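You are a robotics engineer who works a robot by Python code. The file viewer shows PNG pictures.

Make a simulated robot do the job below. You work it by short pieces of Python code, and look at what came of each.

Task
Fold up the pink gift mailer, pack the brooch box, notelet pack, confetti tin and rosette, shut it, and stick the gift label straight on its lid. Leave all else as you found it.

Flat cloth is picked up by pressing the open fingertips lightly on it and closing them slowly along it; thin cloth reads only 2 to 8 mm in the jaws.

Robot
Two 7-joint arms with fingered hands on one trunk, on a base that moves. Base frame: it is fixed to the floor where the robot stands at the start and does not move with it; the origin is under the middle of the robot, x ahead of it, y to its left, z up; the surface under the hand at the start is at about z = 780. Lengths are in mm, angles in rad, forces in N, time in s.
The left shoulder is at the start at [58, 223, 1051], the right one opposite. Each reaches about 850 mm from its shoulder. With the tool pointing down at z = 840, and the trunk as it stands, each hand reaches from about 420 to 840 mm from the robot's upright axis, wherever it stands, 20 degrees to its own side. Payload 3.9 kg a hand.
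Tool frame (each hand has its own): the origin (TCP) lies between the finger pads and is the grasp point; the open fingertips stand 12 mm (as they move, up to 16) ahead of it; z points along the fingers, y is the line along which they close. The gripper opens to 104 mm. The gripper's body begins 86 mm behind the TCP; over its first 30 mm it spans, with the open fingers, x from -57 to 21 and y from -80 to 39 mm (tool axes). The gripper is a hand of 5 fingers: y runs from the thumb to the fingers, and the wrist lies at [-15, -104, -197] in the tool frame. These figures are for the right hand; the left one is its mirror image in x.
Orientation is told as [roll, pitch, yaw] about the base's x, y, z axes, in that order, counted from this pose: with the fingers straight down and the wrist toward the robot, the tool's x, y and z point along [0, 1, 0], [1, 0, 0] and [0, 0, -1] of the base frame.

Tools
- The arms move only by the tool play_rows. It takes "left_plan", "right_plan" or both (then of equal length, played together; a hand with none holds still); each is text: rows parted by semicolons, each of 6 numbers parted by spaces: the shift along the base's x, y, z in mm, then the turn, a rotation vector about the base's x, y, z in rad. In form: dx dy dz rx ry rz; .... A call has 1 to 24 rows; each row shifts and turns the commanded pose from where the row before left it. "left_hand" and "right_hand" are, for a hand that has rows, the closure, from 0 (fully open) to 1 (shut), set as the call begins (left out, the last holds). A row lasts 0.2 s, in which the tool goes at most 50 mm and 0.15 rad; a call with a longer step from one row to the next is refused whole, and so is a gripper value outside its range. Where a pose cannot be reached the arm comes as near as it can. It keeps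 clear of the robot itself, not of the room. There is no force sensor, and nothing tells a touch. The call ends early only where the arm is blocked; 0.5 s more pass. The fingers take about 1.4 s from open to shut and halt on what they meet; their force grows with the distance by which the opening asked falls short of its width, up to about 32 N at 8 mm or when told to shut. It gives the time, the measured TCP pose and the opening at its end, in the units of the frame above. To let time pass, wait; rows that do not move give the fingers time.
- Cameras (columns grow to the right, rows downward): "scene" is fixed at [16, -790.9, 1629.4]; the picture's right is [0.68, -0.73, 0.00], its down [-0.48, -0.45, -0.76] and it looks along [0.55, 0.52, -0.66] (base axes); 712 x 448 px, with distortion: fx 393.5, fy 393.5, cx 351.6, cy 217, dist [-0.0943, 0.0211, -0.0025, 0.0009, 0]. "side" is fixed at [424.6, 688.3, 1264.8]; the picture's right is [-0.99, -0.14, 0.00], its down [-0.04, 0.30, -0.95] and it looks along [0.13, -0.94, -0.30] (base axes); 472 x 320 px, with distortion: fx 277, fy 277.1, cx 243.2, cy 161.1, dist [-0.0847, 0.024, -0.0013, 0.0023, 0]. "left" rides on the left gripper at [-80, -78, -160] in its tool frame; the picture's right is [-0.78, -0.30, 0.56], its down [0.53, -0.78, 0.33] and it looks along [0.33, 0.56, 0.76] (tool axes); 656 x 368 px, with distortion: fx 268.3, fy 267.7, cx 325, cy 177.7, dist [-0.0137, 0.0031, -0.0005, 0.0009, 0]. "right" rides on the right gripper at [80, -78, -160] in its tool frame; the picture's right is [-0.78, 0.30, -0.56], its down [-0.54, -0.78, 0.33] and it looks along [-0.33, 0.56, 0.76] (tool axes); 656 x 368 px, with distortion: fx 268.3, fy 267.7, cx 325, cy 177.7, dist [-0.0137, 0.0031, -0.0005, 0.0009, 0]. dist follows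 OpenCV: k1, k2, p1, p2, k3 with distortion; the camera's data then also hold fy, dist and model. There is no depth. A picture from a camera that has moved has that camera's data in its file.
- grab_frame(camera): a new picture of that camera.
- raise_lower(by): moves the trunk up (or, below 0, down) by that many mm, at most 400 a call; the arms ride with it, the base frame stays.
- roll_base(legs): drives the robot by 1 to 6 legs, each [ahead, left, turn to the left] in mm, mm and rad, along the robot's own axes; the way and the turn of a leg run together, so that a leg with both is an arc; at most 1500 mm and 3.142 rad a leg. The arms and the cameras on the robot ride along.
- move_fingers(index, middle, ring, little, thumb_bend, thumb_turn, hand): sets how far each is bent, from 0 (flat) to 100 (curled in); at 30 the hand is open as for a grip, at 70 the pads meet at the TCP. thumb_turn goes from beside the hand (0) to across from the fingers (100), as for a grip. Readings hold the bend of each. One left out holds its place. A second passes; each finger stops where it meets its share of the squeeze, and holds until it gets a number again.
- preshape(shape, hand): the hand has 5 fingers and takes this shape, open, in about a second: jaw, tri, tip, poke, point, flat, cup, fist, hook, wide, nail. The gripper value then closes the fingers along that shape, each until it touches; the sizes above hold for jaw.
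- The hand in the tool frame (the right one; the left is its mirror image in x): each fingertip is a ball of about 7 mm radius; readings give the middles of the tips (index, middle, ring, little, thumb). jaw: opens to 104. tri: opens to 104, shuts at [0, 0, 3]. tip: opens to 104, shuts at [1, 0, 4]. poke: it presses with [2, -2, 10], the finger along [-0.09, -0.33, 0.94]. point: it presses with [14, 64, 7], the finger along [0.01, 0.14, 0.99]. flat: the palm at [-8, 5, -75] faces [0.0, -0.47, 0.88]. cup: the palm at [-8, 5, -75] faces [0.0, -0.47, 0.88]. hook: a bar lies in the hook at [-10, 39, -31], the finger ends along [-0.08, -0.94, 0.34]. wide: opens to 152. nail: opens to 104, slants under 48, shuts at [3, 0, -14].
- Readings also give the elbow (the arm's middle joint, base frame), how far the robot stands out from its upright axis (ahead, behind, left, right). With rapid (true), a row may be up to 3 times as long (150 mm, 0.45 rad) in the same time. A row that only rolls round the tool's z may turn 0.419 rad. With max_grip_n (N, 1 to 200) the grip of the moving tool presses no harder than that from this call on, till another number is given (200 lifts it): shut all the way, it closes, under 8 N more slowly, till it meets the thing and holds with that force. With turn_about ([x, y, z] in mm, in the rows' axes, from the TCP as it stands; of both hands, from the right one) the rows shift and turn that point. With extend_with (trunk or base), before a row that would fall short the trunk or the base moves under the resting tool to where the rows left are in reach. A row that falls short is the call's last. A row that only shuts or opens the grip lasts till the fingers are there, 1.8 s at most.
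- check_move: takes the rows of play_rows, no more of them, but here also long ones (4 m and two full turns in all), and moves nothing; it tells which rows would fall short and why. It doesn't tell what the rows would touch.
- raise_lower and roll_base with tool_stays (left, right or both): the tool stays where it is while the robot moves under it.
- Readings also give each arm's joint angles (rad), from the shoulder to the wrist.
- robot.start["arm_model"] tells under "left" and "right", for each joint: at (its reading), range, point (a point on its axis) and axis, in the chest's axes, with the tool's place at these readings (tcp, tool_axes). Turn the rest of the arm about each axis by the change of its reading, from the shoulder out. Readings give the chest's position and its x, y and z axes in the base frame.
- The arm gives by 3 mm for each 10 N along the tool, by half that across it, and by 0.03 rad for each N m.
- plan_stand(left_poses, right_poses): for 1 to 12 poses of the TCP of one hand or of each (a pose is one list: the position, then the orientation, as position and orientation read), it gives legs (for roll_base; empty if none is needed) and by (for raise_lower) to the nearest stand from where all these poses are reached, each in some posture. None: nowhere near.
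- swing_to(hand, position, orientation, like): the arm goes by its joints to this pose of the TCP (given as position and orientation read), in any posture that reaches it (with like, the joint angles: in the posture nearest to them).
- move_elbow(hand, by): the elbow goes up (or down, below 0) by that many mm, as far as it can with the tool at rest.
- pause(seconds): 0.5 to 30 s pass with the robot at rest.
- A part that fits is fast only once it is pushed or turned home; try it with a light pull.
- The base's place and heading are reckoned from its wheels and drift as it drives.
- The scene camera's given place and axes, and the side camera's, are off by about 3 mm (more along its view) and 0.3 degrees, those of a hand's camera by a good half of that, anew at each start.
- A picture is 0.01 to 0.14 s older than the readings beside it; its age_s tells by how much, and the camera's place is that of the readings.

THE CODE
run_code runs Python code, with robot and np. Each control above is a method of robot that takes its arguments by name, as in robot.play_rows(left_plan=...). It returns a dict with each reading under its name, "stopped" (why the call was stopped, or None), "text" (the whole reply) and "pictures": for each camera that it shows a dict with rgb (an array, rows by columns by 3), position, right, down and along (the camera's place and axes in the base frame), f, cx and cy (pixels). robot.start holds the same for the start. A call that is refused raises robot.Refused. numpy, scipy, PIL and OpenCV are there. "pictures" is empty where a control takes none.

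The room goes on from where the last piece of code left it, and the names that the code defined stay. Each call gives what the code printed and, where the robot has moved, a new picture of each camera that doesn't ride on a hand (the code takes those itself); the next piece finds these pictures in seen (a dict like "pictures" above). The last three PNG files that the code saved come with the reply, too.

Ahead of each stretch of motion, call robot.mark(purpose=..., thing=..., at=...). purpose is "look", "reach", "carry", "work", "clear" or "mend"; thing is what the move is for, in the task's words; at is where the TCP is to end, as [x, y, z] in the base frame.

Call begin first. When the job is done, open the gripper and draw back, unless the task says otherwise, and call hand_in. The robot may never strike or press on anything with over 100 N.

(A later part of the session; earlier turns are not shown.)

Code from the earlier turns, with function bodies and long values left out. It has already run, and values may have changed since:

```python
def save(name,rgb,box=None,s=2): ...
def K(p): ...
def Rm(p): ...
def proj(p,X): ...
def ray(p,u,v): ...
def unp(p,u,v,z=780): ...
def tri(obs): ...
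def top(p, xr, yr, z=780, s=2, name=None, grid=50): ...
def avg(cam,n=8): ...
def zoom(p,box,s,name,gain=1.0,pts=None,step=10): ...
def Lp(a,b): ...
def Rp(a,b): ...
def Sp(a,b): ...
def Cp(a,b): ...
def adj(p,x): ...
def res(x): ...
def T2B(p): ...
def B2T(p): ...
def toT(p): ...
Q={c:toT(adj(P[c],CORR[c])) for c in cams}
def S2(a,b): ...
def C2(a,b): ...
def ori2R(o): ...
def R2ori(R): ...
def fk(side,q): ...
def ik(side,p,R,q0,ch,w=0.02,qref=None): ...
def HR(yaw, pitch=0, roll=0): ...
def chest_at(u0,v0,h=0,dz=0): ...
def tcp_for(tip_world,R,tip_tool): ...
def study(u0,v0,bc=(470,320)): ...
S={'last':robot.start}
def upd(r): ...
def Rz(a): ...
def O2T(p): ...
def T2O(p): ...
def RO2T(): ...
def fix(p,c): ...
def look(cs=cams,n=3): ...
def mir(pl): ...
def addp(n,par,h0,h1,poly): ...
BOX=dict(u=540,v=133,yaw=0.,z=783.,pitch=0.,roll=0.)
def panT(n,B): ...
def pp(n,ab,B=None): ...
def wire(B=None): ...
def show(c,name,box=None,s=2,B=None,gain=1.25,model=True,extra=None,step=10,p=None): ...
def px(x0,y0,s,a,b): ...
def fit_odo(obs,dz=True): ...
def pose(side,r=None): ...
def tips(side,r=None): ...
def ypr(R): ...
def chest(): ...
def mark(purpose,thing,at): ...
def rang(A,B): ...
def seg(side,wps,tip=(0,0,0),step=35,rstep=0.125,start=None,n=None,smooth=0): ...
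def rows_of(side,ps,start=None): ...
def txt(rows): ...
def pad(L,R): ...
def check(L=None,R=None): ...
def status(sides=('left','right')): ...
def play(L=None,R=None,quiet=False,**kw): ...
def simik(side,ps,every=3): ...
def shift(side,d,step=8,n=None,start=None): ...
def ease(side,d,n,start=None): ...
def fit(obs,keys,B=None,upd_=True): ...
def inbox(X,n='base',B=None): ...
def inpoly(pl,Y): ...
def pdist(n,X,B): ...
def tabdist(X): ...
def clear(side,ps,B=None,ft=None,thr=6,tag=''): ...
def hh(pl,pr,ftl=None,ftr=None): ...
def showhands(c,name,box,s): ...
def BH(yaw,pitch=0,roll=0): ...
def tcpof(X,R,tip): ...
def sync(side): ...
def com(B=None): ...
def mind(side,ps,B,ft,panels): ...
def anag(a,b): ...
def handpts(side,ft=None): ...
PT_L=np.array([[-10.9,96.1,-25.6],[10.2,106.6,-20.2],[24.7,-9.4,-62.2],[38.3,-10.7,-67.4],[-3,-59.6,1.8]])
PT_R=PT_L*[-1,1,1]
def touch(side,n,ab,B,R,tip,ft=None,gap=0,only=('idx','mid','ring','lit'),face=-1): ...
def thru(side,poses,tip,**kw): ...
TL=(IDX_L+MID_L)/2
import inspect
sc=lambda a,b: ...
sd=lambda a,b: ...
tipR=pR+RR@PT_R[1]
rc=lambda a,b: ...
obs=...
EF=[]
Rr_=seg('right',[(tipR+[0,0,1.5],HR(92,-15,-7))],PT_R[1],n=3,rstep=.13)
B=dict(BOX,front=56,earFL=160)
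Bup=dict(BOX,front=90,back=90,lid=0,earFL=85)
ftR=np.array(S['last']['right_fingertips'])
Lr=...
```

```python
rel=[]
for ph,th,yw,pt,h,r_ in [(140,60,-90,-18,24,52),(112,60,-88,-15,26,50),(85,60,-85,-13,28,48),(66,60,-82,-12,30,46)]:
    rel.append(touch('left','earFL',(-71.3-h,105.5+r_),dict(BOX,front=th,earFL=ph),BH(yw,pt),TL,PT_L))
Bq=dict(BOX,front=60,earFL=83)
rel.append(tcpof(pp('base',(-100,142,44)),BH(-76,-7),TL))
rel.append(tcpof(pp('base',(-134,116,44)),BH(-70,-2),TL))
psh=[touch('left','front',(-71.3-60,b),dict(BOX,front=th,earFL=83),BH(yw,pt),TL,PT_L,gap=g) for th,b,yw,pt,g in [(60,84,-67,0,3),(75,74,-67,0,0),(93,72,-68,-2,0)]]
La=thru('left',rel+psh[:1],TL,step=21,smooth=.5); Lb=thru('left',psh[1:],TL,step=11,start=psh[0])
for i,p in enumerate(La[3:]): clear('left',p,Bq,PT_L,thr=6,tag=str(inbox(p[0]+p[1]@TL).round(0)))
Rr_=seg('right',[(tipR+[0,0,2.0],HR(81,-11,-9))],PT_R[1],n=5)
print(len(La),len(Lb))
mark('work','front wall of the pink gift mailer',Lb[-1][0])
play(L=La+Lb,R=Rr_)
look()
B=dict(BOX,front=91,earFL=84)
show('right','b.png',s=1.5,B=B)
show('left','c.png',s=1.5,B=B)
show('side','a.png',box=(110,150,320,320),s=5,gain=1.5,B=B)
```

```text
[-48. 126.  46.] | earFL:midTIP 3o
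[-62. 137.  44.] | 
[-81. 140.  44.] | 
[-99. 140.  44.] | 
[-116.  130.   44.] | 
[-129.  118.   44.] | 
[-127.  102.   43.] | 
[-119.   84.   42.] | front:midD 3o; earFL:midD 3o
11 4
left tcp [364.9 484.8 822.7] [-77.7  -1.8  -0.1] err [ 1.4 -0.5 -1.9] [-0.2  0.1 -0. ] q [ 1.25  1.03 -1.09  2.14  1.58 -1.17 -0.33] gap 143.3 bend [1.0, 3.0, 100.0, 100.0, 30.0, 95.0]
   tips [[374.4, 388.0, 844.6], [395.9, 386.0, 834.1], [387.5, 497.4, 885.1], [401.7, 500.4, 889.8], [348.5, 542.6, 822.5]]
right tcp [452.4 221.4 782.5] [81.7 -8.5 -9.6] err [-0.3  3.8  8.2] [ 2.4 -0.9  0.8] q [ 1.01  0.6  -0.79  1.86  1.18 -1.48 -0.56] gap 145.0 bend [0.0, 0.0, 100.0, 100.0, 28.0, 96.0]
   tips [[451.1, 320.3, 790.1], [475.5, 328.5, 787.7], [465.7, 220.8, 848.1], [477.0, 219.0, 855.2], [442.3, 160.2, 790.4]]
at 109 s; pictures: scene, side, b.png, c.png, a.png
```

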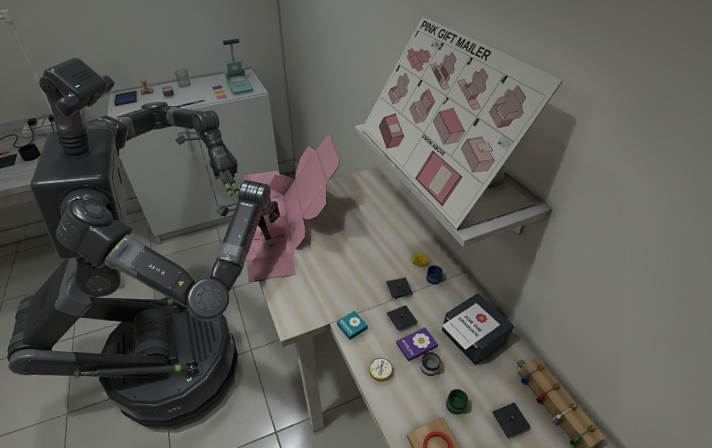

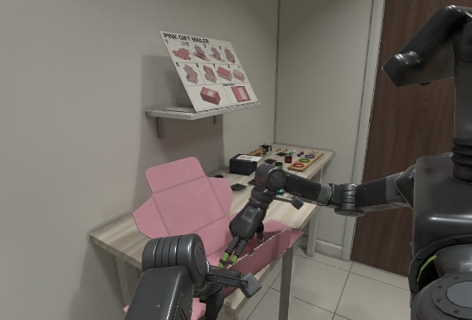

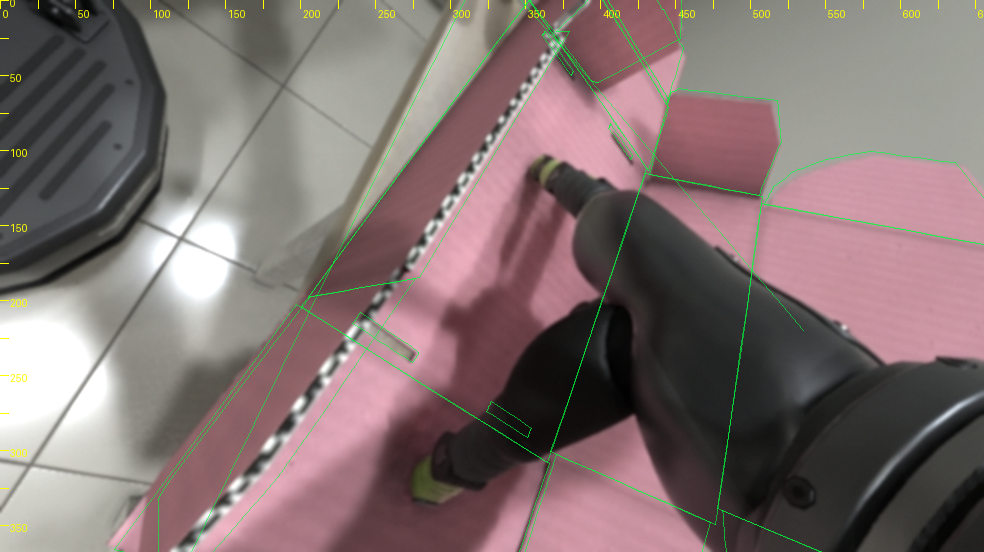

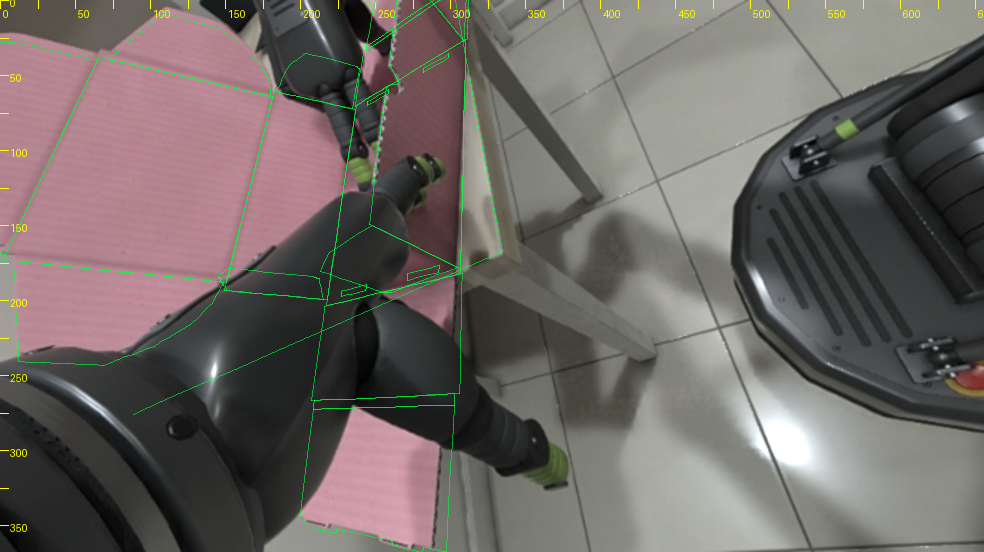

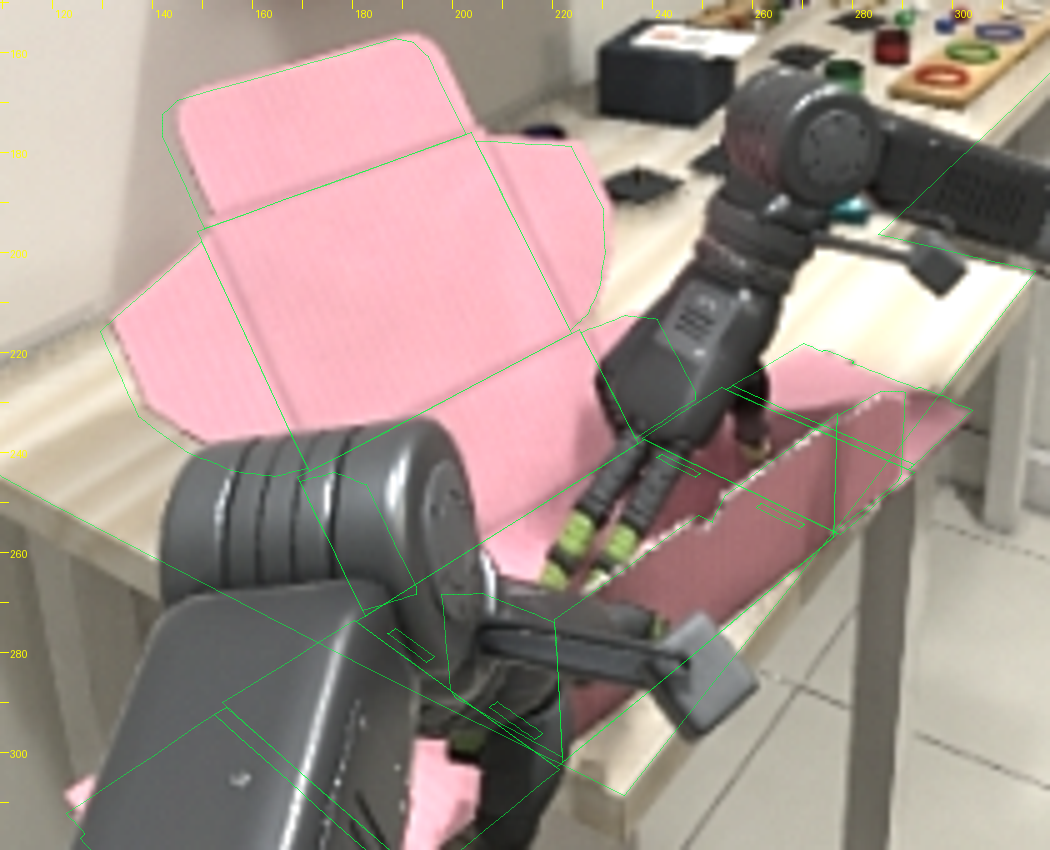

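```python
BOX.update(front=70,earFL=82,back=54,lid=-1)
k=[touch('left','front',(-71.3-60,80),dict(BOX,front=78),BH(-68,-2),TL,PT_L),touch('left','front',(-71.3-60,98),dict(BOX,front=64),BH(-68,-2),TL,PT_L),
   tcpof(pp('base',(-110,150,70)),BH(-62,0,-8),TL)]
Lr=thru('left',k,TL,step=22,smooth=.4)
Vpre=(pp('base',(0,185,62)),BH(-12,3,-76))
Lr+=seg('left',[(pp('base',(-70,235,78)),BH(-35,2,-45)),Vpre],start=Lr[-1],step=35,rstep=.14,smooth=1)
for p in Lr[2:]: clear('left',p,BOX,PT_L,thr=8,tag=str(inbox(p[0]).round(0)))
t=check(L=Lr)
if 'every row is in reach' in t:
    mark('reach','front and back walls of the pink gift mailer',Lr[-1][0])
    play(L=Lr,quiet=True)
    upd(robot.move_fingers(index=0,middle=0,ring=0,little=0,thumb_bend=0,thumb_turn=100,hand='left')); status()
    print(np.array(S['last']['left_fingertips']))
look()
show('left','c.png',s=1.5)
show('right','b.png',s=1.5)
show('side','a.png',box=(110,150,320,320),s=5,gain=1.5)
```

```text
[-154.  207.   33.] | front:midTIP 6o; earFL:midTIP 6o
[-157.  223.   40.] | 
[-160.  238.   47.] | 
[-145.  238.   52.] | 
[-130.  237.   58.] | 
[-115.  237.   63.] | 
[-100.  236.   68.] | 
[-85. 235.  73.] | 
[-70. 232.  76.] | 
[-56. 225.  75.] | 
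[-42. 215.  72.] | 
[-28. 205.  68.] | 
[-14. 195.  65.] | 
[  0. 185.  62.] | 
every row is in reach
left fingertips at the last pose, as now bent (base frame): [[727.0, 206.0, 867.0], [729.0, 197.0, 843.0], [683.0, 311.0, 835.0], [689.0, 317.0, 822.0], [599.0, 297.0, 845.0]]
left tcp [489.9 481.4 844.4] [-21.5   2.8 -76.1] err [-0.9 -0.7 -0.6] [-0.   0.3  0.2] q [ 0.93  0.91 -0.91  1.47  2.53 -0.86 -0.14] gap 159.9 bend [1.0, 0.0, 48.0, 58.0, 0.0, 97.0]
   tips [[586.1, 466.5, 865.9], [596.1, 462.4, 844.9], [534.4, 480.5, 821.0], [527.7, 508.6, 794.3], [419.5, 516.2, 844.3]]
right tcp [452.5 221.4 782.6] [81.5 -8.5 -9.5] err [-0.2  3.9  8.3] [ 2.4 -0.9  0.6] q [ 1.02  0.6  -0.79  1.87  1.18 -1.48 -0.56] gap 144.9 bend [0.0, 0.0, 100.0, 100.0, 28.0, 96.0]
   tips [[451.5, 320.3, 790.2], [475.9, 328.5, 787.8], [465.9, 220.8, 848.2], [477.1, 218.9, 855.3], [441.5, 161.1, 790.7]]
[[-11.3  95.9 -24.9]
 [  9.5 105.7 -19.6]
 [ 28.4  40.5  -9. ]
 [ 59.1  22.8 -25.8]
 [ -2.  -78.2  -7.3]]
at 115 s; pictures: scene, side, c.png, b.png, a.png
```

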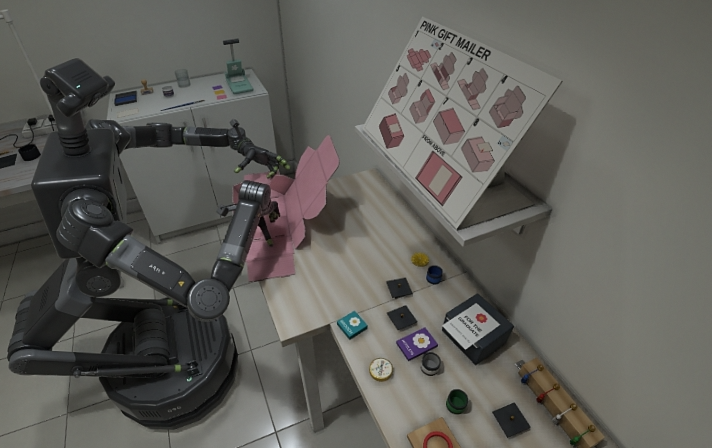

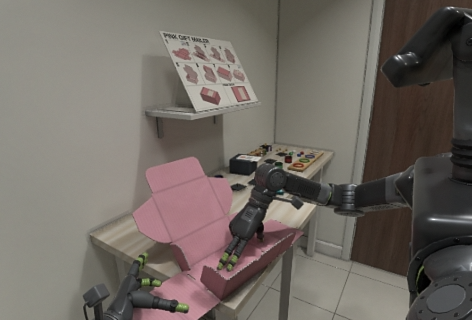

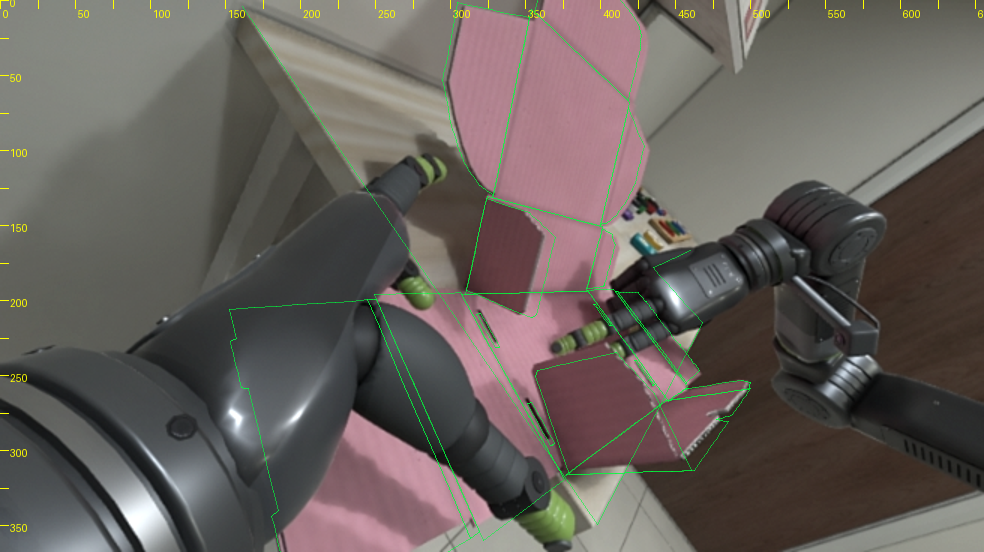

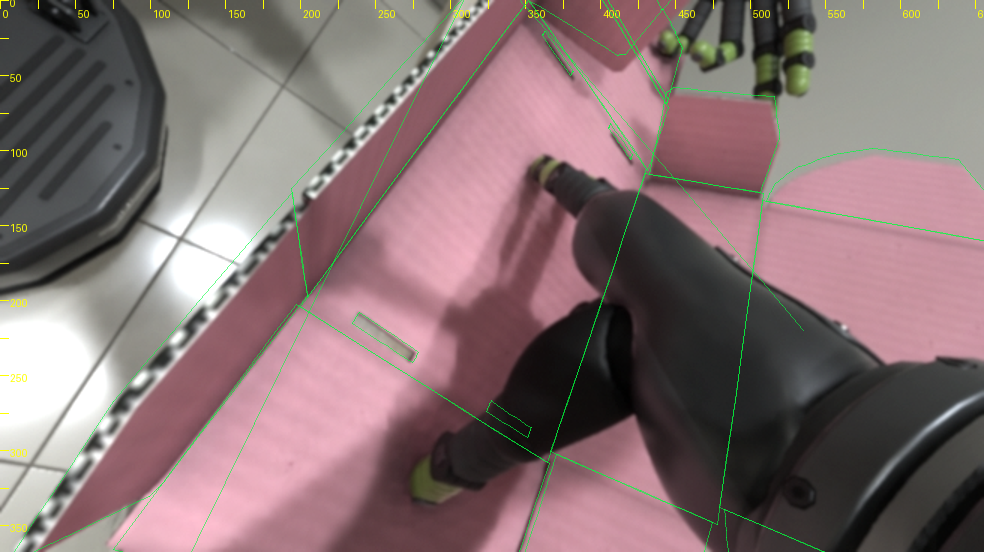

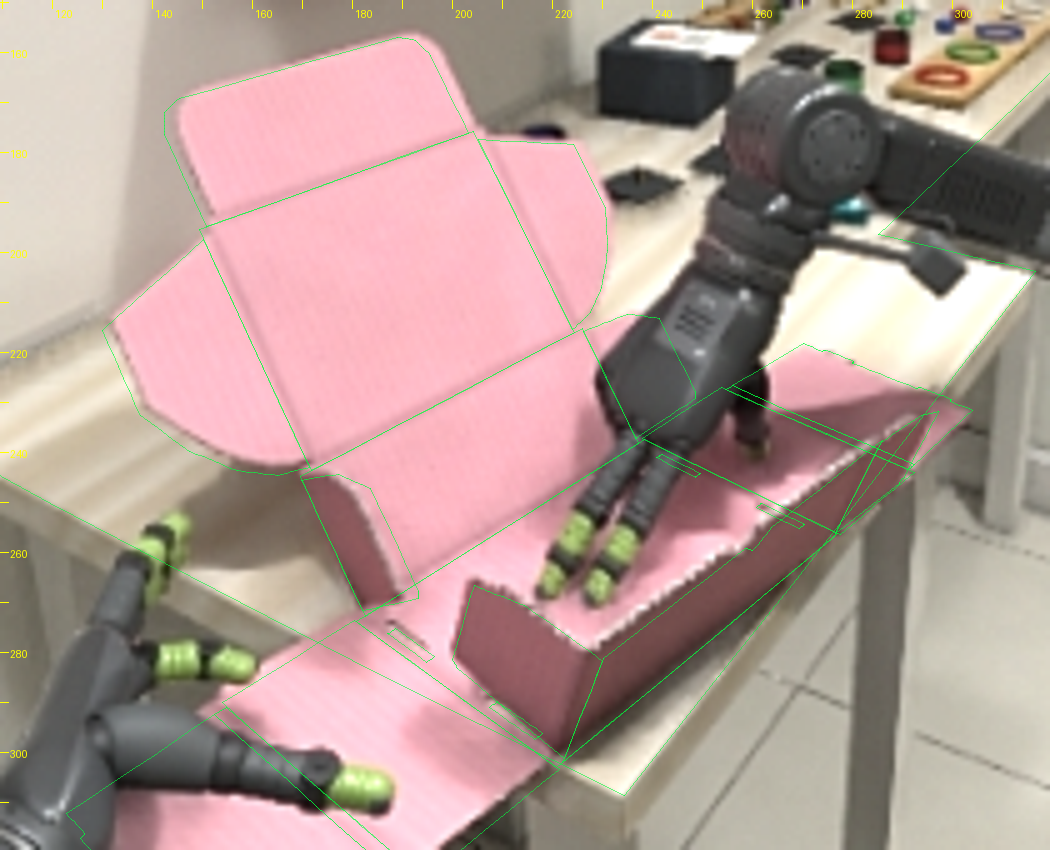

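```python
upd(robot.preshape(shape='wide',hand='left')); status()
WL=np.array(S['last']['left_fingertips']); print(WL)
look()
show('left','c.png',s=1.5,model=False)
show('right','b.png',s=1.5,model=False)
show('side','a.png',box=(110,150,320,320),s=5,gain=1.5,model=False)
```

```text
left tcp [492.  481.  844.9] [-21.5   2.8 -76.1] err [ 1.2 -1.1 -0.1] [-0.   0.3  0.2] q [ 0.93  0.9  -0.91  1.47  2.53 -0.86 -0.14] gap 151.4 bend [14.0, 14.0, 14.0, 2.0, 0.0, 100.0]
   tips [[573.3, 463.3, 857.9], [577.2, 464.3, 841.0], [578.0, 471.8, 826.5], [581.5, 494.7, 809.7], [420.5, 524.8, 845.1]]
right tcp [452.5 221.4 782.6] [81.5 -8.5 -9.5] err [-0.2  3.9  8.3] [ 2.4 -0.9  0.6] q [ 1.02  0.6  -0.79  1.87  1.18 -1.48 -0.56] gap 144.9 bend [0.0, 0.0, 100.0, 100.0, 28.0, 96.0]
   tips [[451.5, 320.3, 790.2], [475.9, 328.5, 787.8], [465.9, 220.8, 848.2], [477.1, 218.9, 855.3], [441.5, 161.1, 790.7]]
[[ -5.6  82.6 -15.2]
 [ 11.5  85.1 -13.4]
 [ 27.2  82.4 -17. ]
 [ 48.7  76.4 -35. ]
 [ -0.6 -82.5 -15.1]]
at 116 s; pictures: scene, side, c.png, b.png, a.png
```

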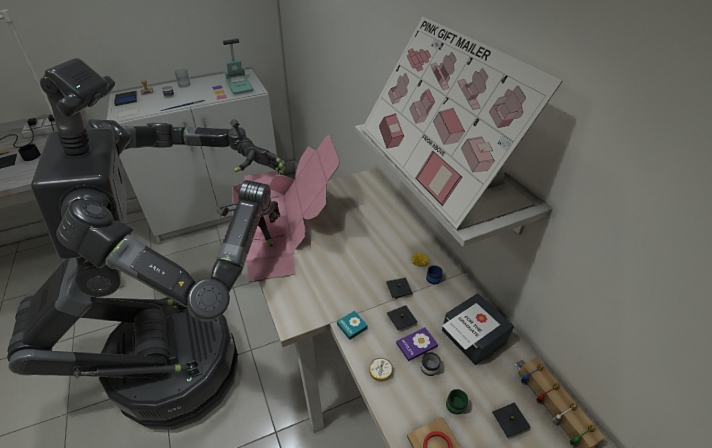

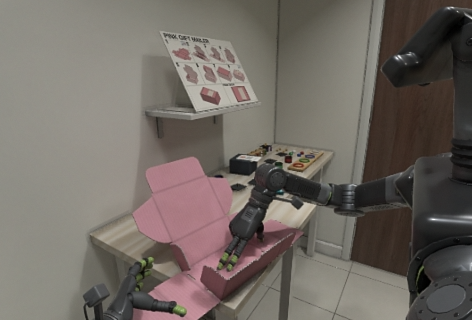

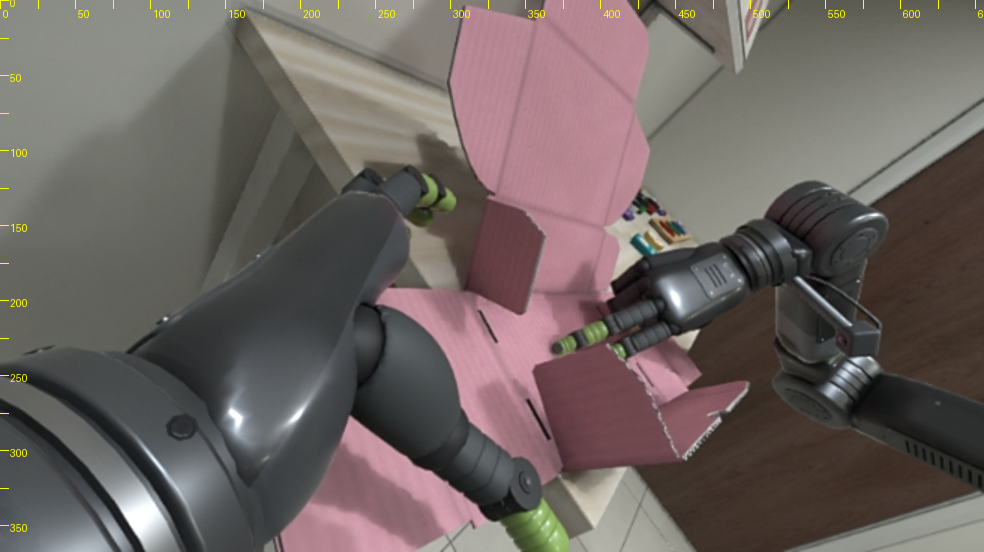

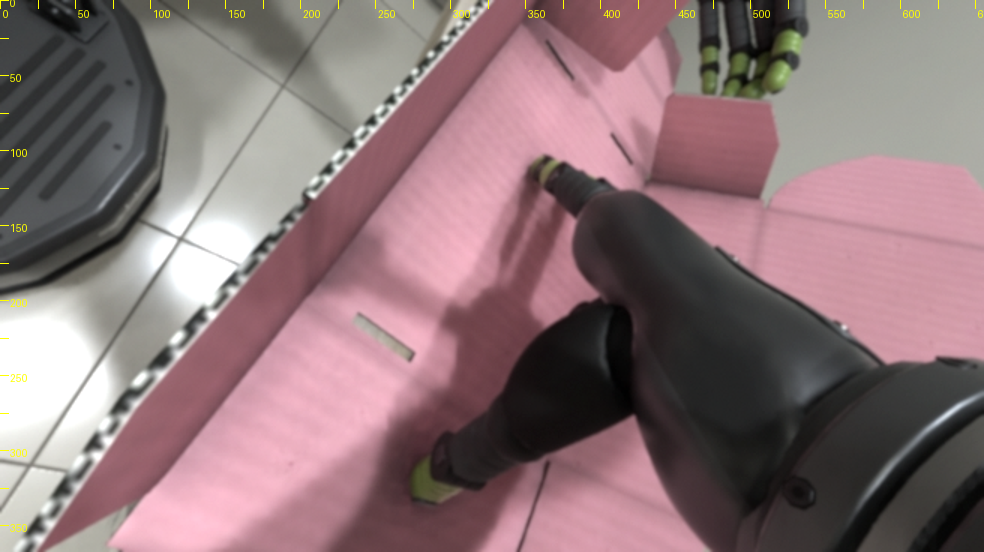

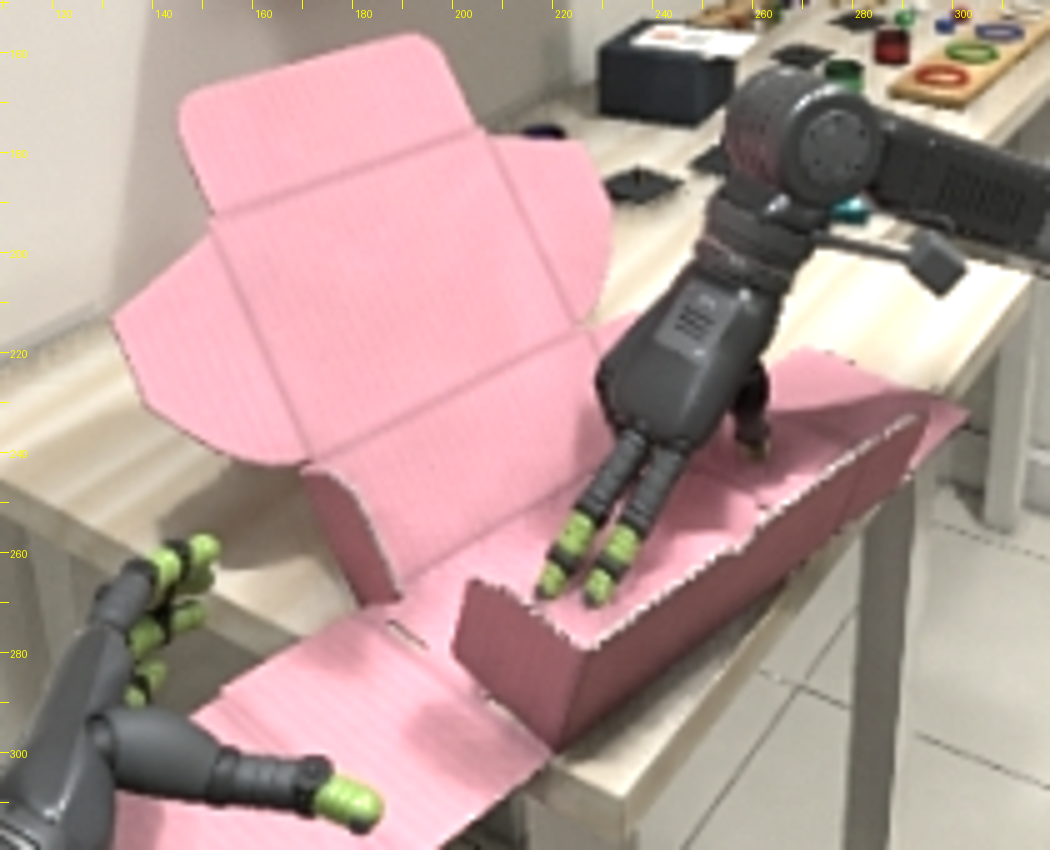

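```python
obs=[('left',rc(480,311),'base',(49,102)),('left',rc(496,342),'base',(26,102)),('left',rc(528,400),'base',(-26,102)),('left',rc(549,439),'base',(-49,102)),
('left',rc(488,196),'back',(148,104)),('left',rc(523,314),'earBL',(76,171)),('left',rc(545,232),'earBL',(131,172.5)),('left',rc(684,459),'front',(-149.5,105.5)),('left',rc(534,368),'earFL',(-76,171)),('left',rc(609,345),'earFL',(-132,172.5)),('left',rc(749,381),'earFR',(-132,-172.5)),('left',rc(465,6),'dustL',(257,166)),('left',rc(702,372),'inR',(-66,-269)),
('right',rc(357,315),'base',(-49,-102)),('right',rc(413,357),'base',(-26,-102)),('right',rc(612,134),'base',(26,102)),('right',rc(632,163),'base',(49,102)),('right',rc(761,199),'back',(148,104)),('right',rc(618,70),'earFL',(-76,171)),('right',rc(772,101),'earBL',(131,172.5)),('right',rc(110,543),'outR',(-73,-187)),
('side',sd(212,222),'lid',(288,94)),('side',sd(478,130),'lid',(288,-94)),('side',sd(310,462),'back',(149,100)),('side',sd(800,347),'inR',(66,-269)),('side',sd(968,410),'inR',(-66,-269)),('side',sd(592,647),'front',(-149.5,105.5)),('side',sd(556,750),'base',(-71.3,105.5))]
fit(obs,['u','v','yaw','front','back','earBL','earFL','lid'])
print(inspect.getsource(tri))
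pL,RL_=pose('left')
def tool(X): return ((np.array(X)-pL)@RL_).round(1)
for nm_,a_,b_ in [('thumb DIP',(521,487),(317,783)),('idx DIP',(424,183),(182,558)),('idx PIP',(362,185),(140,577)),('idx tip',(447,200),(208,547))]:
    o=tri([(Q['left'],rc(*a_)),(Q['side'],sd(*b_))]); X=o[0] if isinstance(o,tuple) else o
    print(nm_,tool(X))
```

```text
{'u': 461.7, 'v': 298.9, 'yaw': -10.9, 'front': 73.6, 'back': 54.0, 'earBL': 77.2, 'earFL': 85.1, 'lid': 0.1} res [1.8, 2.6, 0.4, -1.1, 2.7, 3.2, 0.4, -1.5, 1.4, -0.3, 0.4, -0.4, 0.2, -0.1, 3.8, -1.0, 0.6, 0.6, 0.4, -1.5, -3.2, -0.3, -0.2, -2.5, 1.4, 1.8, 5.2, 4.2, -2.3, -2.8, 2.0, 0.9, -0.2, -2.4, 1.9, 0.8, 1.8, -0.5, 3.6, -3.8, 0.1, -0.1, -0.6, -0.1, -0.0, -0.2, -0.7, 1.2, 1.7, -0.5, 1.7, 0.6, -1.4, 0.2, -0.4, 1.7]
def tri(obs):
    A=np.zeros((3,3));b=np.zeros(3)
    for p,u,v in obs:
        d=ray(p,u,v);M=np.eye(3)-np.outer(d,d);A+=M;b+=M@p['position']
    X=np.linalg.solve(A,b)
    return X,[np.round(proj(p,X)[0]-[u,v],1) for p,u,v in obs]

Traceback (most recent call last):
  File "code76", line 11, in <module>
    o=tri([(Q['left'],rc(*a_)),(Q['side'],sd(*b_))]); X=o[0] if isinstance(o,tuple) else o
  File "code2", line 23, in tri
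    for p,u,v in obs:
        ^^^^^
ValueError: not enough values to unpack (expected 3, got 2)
at 116 s; pictures: none, as the robot has not moved
```

```python
for nm_,a_,b_ in [('thumb DIP',(519,487),(312,785)),('idx DIP',(420,185),(182,560)),('idx PIP',(362,187),(140,579)),('idx tip',(447,200),(208,547))]:
    X,e_=tri([(Q['left'],*rc(*a_)),(Q['side'],*sd(*b_))])
    print(nm_,tool(X),e_)
print(com())
```

```text
thumb DIP [ -1.9 -64.7 -26.4] [array([-0.2,  0.3]), array([ 0. , -0.1])]
idx DIP [  5.5  99.3 -18.2] [array([0.1, 2.6]), array([-0.6, -0.8])]
idx PIP [ 51.1 146.6 -15.1] [array([ 0. , -1.4]), array([0.3, 0.5])]
idx tip [-4.6 87.8 -9.4] [array([ 0. , -0.7]), array([0.1, 0.2])]
(array([513.5090599 , 287.49681974, 834.76682819]), 181069.9500579834)
at 116 s; pictures: none, as the robot has not moved
```

```python
FT45=np.array([[-6,49,4],[11,49,5],[28,50,1],[43,48,-17],[0,-50,3.]])
ALL=('idx','mid','ring','lit','thumb','palm')
def flap(B,s,th,be): return dict(B,**{'out'+s:th,'sp'+s:be/2,'in'+s:be/2})
LF=[]
for th,be,rl in [(0,0,-86),(15,0,-86),(30,0,-85),(45,4,-84),(60,8,-82),(75,14,-79),(90,22,-75),(99,36,-72),(101,56,-68)]:
    B=flap(BOX,'L',th,be); B['earFL']=max(BOX['earFL'],th);B['earBL']=max(BOX['earBL'],th)
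    ps=touch('left','inL',(0,226),B,BH(0,0,rl),(4,0,3),FT45,only=ALL); LF.append(ps)
    clear('left',ps,B,FT45,thr=8,tag=f'{th} {be} {inbox(ps[0]).round(0)} {hh(ps,pose("right"),FT45,ftR)}')
pre=[(pp('base',(0,262,60)),BH(-6,1,-80)),(pp('base',(0,296,36)),BH(-3,0,-84)),(pp('base',(0,298,-18)),BH(0,0,-86)),(pp('base',(0,268,-36)),BH(0,0,-86)),(LF[0][0]+[0,0,-7],LF[0][1])]
La=seg('left',pre,step=30,smooth=.5); Lb=seg('left',LF,start=La[-1],step=18,smooth=.5)
for p in La: clear('left',p,BOX,FT45,thr=8,tag=str(inbox(p[0]).round(0)))
print(len(La),len(Lb)); t=check(L=La+Lb); simik('left',La+Lb,every=6)
```

```text
0 0 [  0. 229. -29.] idxTIP-midTIP 185 | inL:thumbB 0o
15 0 [  0. 230.  13.] midTIP-midTIP 185 | inL:thumbB 0o
30 0 [ -0. 222.  47.] midTIP-midTIP 179 | inL:idxTIP 0o
45 4 [  0. 205.  78.] midTIP-midTIP 170 | inL:idxTIP 0o
60 8 [ -0. 179. 102.] ringTIP-midTIP 156 | inL:idxTIP 0o
75 14 [ -0. 144. 118.] ringTIP-midTIP 136 | inL:idxTIP 0o
90 22 [ -0. 108. 123.] ringTIP-midTIP 115 | earBL:ringTIP 5o; spL:ringTIP 5o; inL:midTIP 0o
99 36 [  0.  85. 122.] ringTIP-midD 100 | earBL:ringTIP -1o; spL:ringTIP 5o; inL:ringTIP 0o
101 56 [  0.  71. 120.] ringTIP-midD 92 | earBL:ringD 1i; outL:litTIP 6o; spL:litTIP 5o; inL:ringTIP 0o
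[ -4. 213.  61.] | 
[ -2. 240.  61.] | 
[ -0. 266.  56.] | 
[ -0. 288.  41.] | 
[ -0. 297.  17.] | 
[  0. 297.  -9.] | 
[ -0. 281. -28.] | 
[  0. 256. -36.] | 
[ -0. 229. -36.] | inL:thumbB 7o
9 15
every row is in reach
left fingertips at the last pose, as now bent (base frame): [[662.0, 122.0, 914.0], [668.0, 125.0, 898.0], [668.0, 134.0, 884.0], [678.0, 159.0, 870.0], [524.0, 215.0, 908.0]]
0 [ 0.91  0.92 -0.88  1.4   2.57 -0.91 -0.16] 0.0 elbow [177. 813. 904.] wrist [466. 729. 868.]
6 [ 0.75  0.81 -0.78  1.04  2.73 -1.06 -0.39] 0.0 elbow [166. 789. 861.] wrist [450. 789. 754.]
12 [ 0.75  0.91 -0.81  1.41  2.7  -0.79 -0.23] 0.0 elbow [153. 812. 881.] wrist [439. 734. 818.]
18 [ 0.99  1.   -1.    1.73  2.52 -0.49  0.1 ] 0.0 elbow [171. 830. 929.] wrist [426. 667. 913.]
23 [ 1.67  0.93 -1.77  1.92  2.11 -0.1   0.64] 0.0 elbow [ 235.  813. 1033.] wrist [408. 574. 963.]
at 116 s; pictures: scene, side
```

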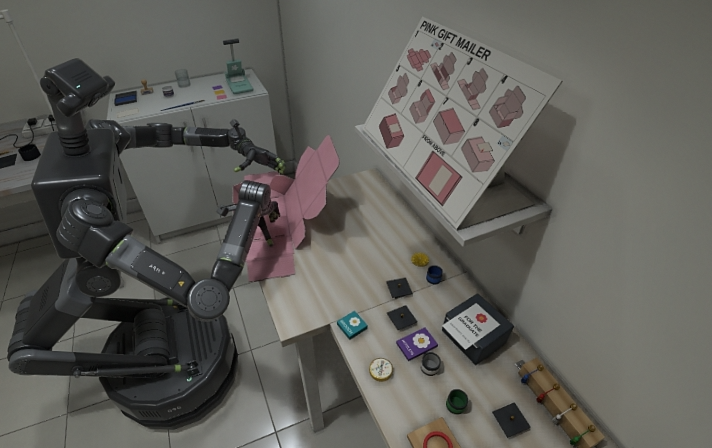

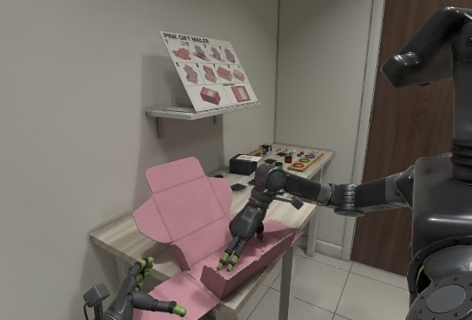

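```python
print('cabinet foot',[unp(Q['scene'],u_,v_,0).round(0) for u_,v_ in [(160,240),(230,213)]])
LF=[]
for th,be,rl,bf in [(0,0,-86,226),(15,0,-86,226),(30,0,-85,226),(45,4,-84,227),(60,8,-82,230),(75,14,-79,236),(90,24,-75,244),(98,38,-72,248),(100,54,-70,250)]:
    B=flap(BOX,'L',th,be); B['earFL']=max(BOX['earFL'],th);B['earBL']=max(BOX['earBL'],th)
    ps=touch('left','inL',(0,bf),B,BH(0,0,rl),(4,0,3),FT45,only=ALL); LF.append(ps)
    if th>70: clear('left',ps,B,FT45,thr=8,tag=f'{th} {be} {inbox(ps[0]).round(0)} ring {inbox(ps[0]+ps[1]@FT45[2],"inL",B).round(0)}')
Lb=seg('left',LF,start=La[-1],step=18,smooth=.5)
mark('reach','left side flap of the pink gift mailer',La[-1][0])
ok=play(L=La,left_hand=0.45,quiet=True)
if ok:
    mark('work','left side flap of the pink gift mailer',Lb[-1][0])
    play(L=Lb)
print(np.array(S['last']['left_fingertips']))
look()
show('left','c.png',s=1.5,B=B)
show('right','b.png',s=1.5,B=B)
show('scene','a.png',box=(200,120,370,290),s=6,gain=1.5,B=B)
```

```text
cabinet foot [array([ -62., 1290.,    0.]), array([ 386., 1371.,    0.])]
75 14 [ -0. 144. 128.] ring [ 50. 213. -18.] | inL:idxTIP 0o
90 24 [ -0. 100. 139.] ring [ 50. 220.  -9.] | inL:midTIP 0o
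98 38 [ -0.  70. 138.] ring [ 50. 226.  -8.] | earBL:litTIP 7o; inL:ringTIP 0o
100 54 [ -0.  53. 132.] ring [ 50. 231.  -8.] | earBL:litD 4i; inL:ringTIP 0o
left tcp [473.4 352.7 915.1] [-10.7   0.2 -69.9] err [ 1.6  1.6 -0.1] [ 0.1 -0.2  0.2] q [ 1.25  0.88 -1.22  1.94  1.5  -0.36  1.12] gap 82.0 bend [38.0, 38.0, 37.0, 41.0, 39.0, 99.0]
   tips [[520.2, 338.0, 919.6], [521.1, 343.2, 904.0], [524.6, 352.9, 890.3], [524.3, 371.3, 880.4], [424.6, 358.5, 914.1]]
right tcp [452.5 221.4 782.7] [81.5 -8.5 -9.5] err [-0.2  3.9  8.4] [ 2.4 -0.9  0.6] q [ 1.02  0.61 -0.79  1.87  1.18 -1.48 -0.56] gap 144.9 bend [0.0, 0.0, 100.0, 100.0, 28.0, 96.0]
   tips [[451.5, 320.3, 790.3], [475.9, 328.5, 787.9], [465.9, 220.8, 848.3], [477.1, 218.9, 855.4], [441.5, 161.1, 790.8]]
[[ -6.1  48.8   3.9]
 [ 10.4  48.6   4.3]
 [ 26.8  50.2  -0.6]
 [ 42.3  46.5 -14.1]
 [ -0.3 -49.    3.4]]
at 123 s; pictures: scene, side, c.png, b.png, a.png
```

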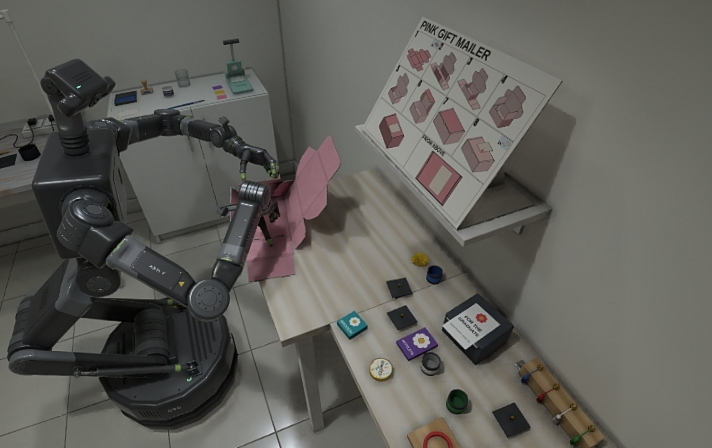

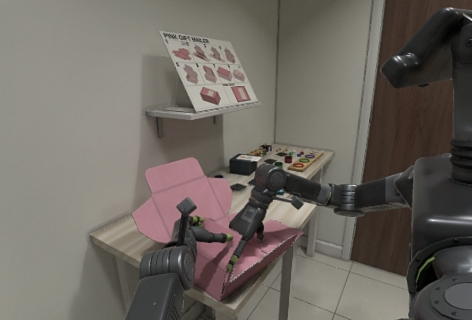

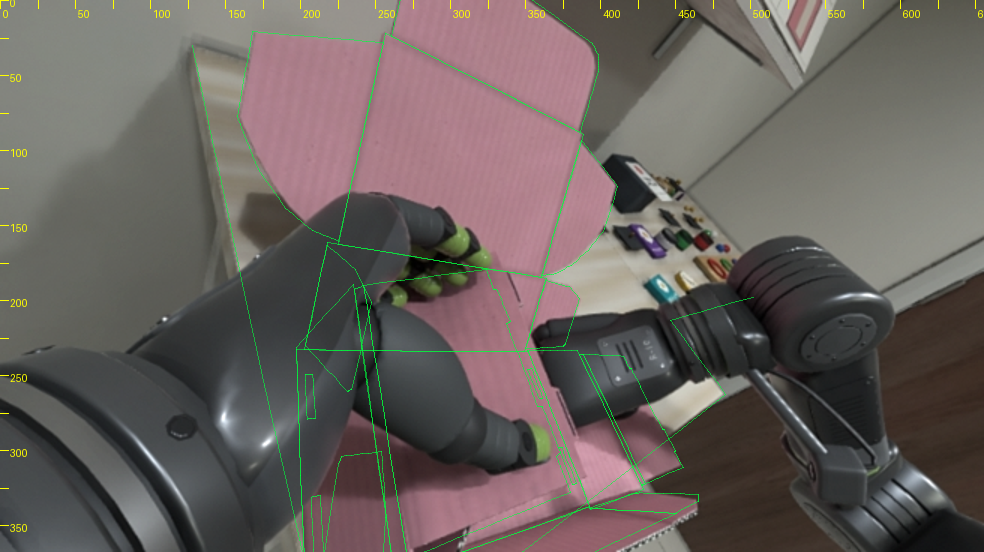

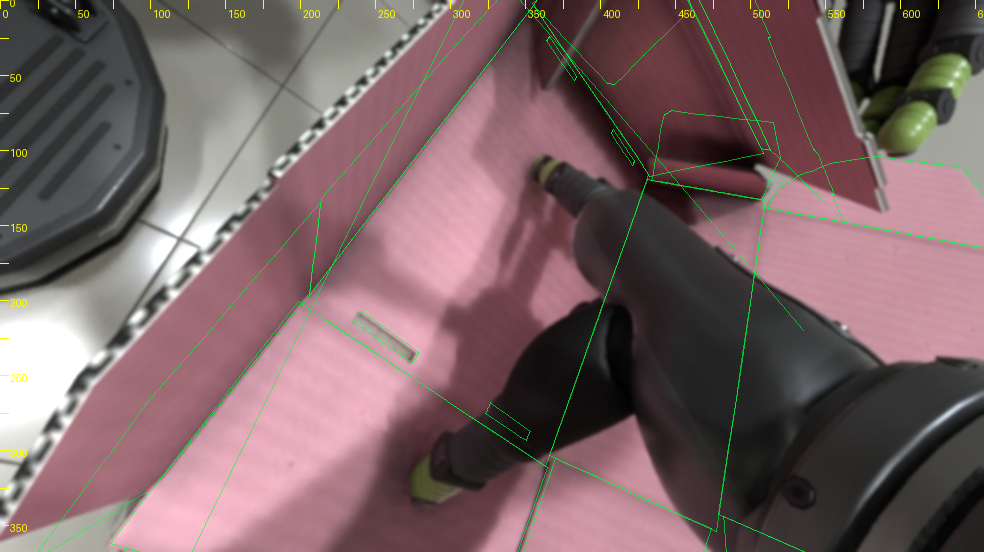

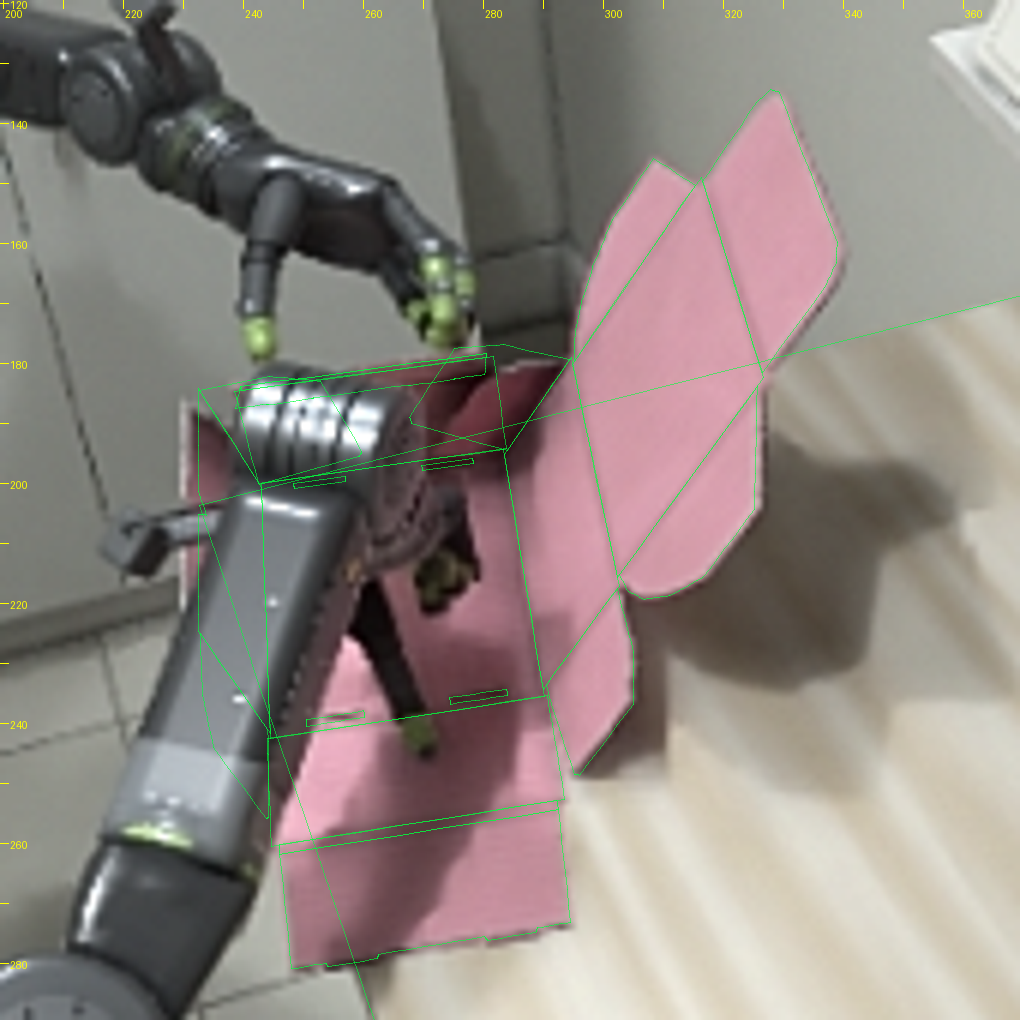

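```python
obs=[('right',rc(884,209),'inL',(66,269)),('right',rc(758,169),'outL',(71,187)),('right',rc(549,88),'earFL',(-76,171)),('right',rc(276,182),'front',(-149.5,-105.5)),('right',rc(357,315),'base',(-49,-102)),('right',rc(413,357),'base',(-26,-102)),
('left',rc(584,481),'inL',(-66,269)),('left',rc(498,259),'inL',(66,269)),('left',rc(697,503),'earFR',(-132,-172.5)),('scene',sc(184,400),'front',(-149.5,105.5))]
BOX.update(outL=118,spL=15,inL=15,earFL=125,earBL=120,front=66)
o=fit(obs,['outL','spL','inL','earFL','front'])
show('right','b.png',box=(330,0,656,200),s=3,gain=1.8)
show('right','a.png',box=(330,0,656,200),s=3,gain=2.2,model=False)
show('side','c.png',box=(110,150,320,320),s=5,gain=1.5)
```

```text
{'outL': 110.1, 'spL': -28.3, 'inL': 58.2, 'earFL': 149.1, 'front': 67.0} res [-0.2, 0.2, -3.2, -0.8, -0.0, 0.1, 1.0, -7.4, 5.2, 4.5, -2.3, -2.6, 2.3, 2.1, -1.9, -2.0, 2.7, 0.7, 0.1, -0.9]
at 123 s; pictures: b.png, a.png, c.png
```

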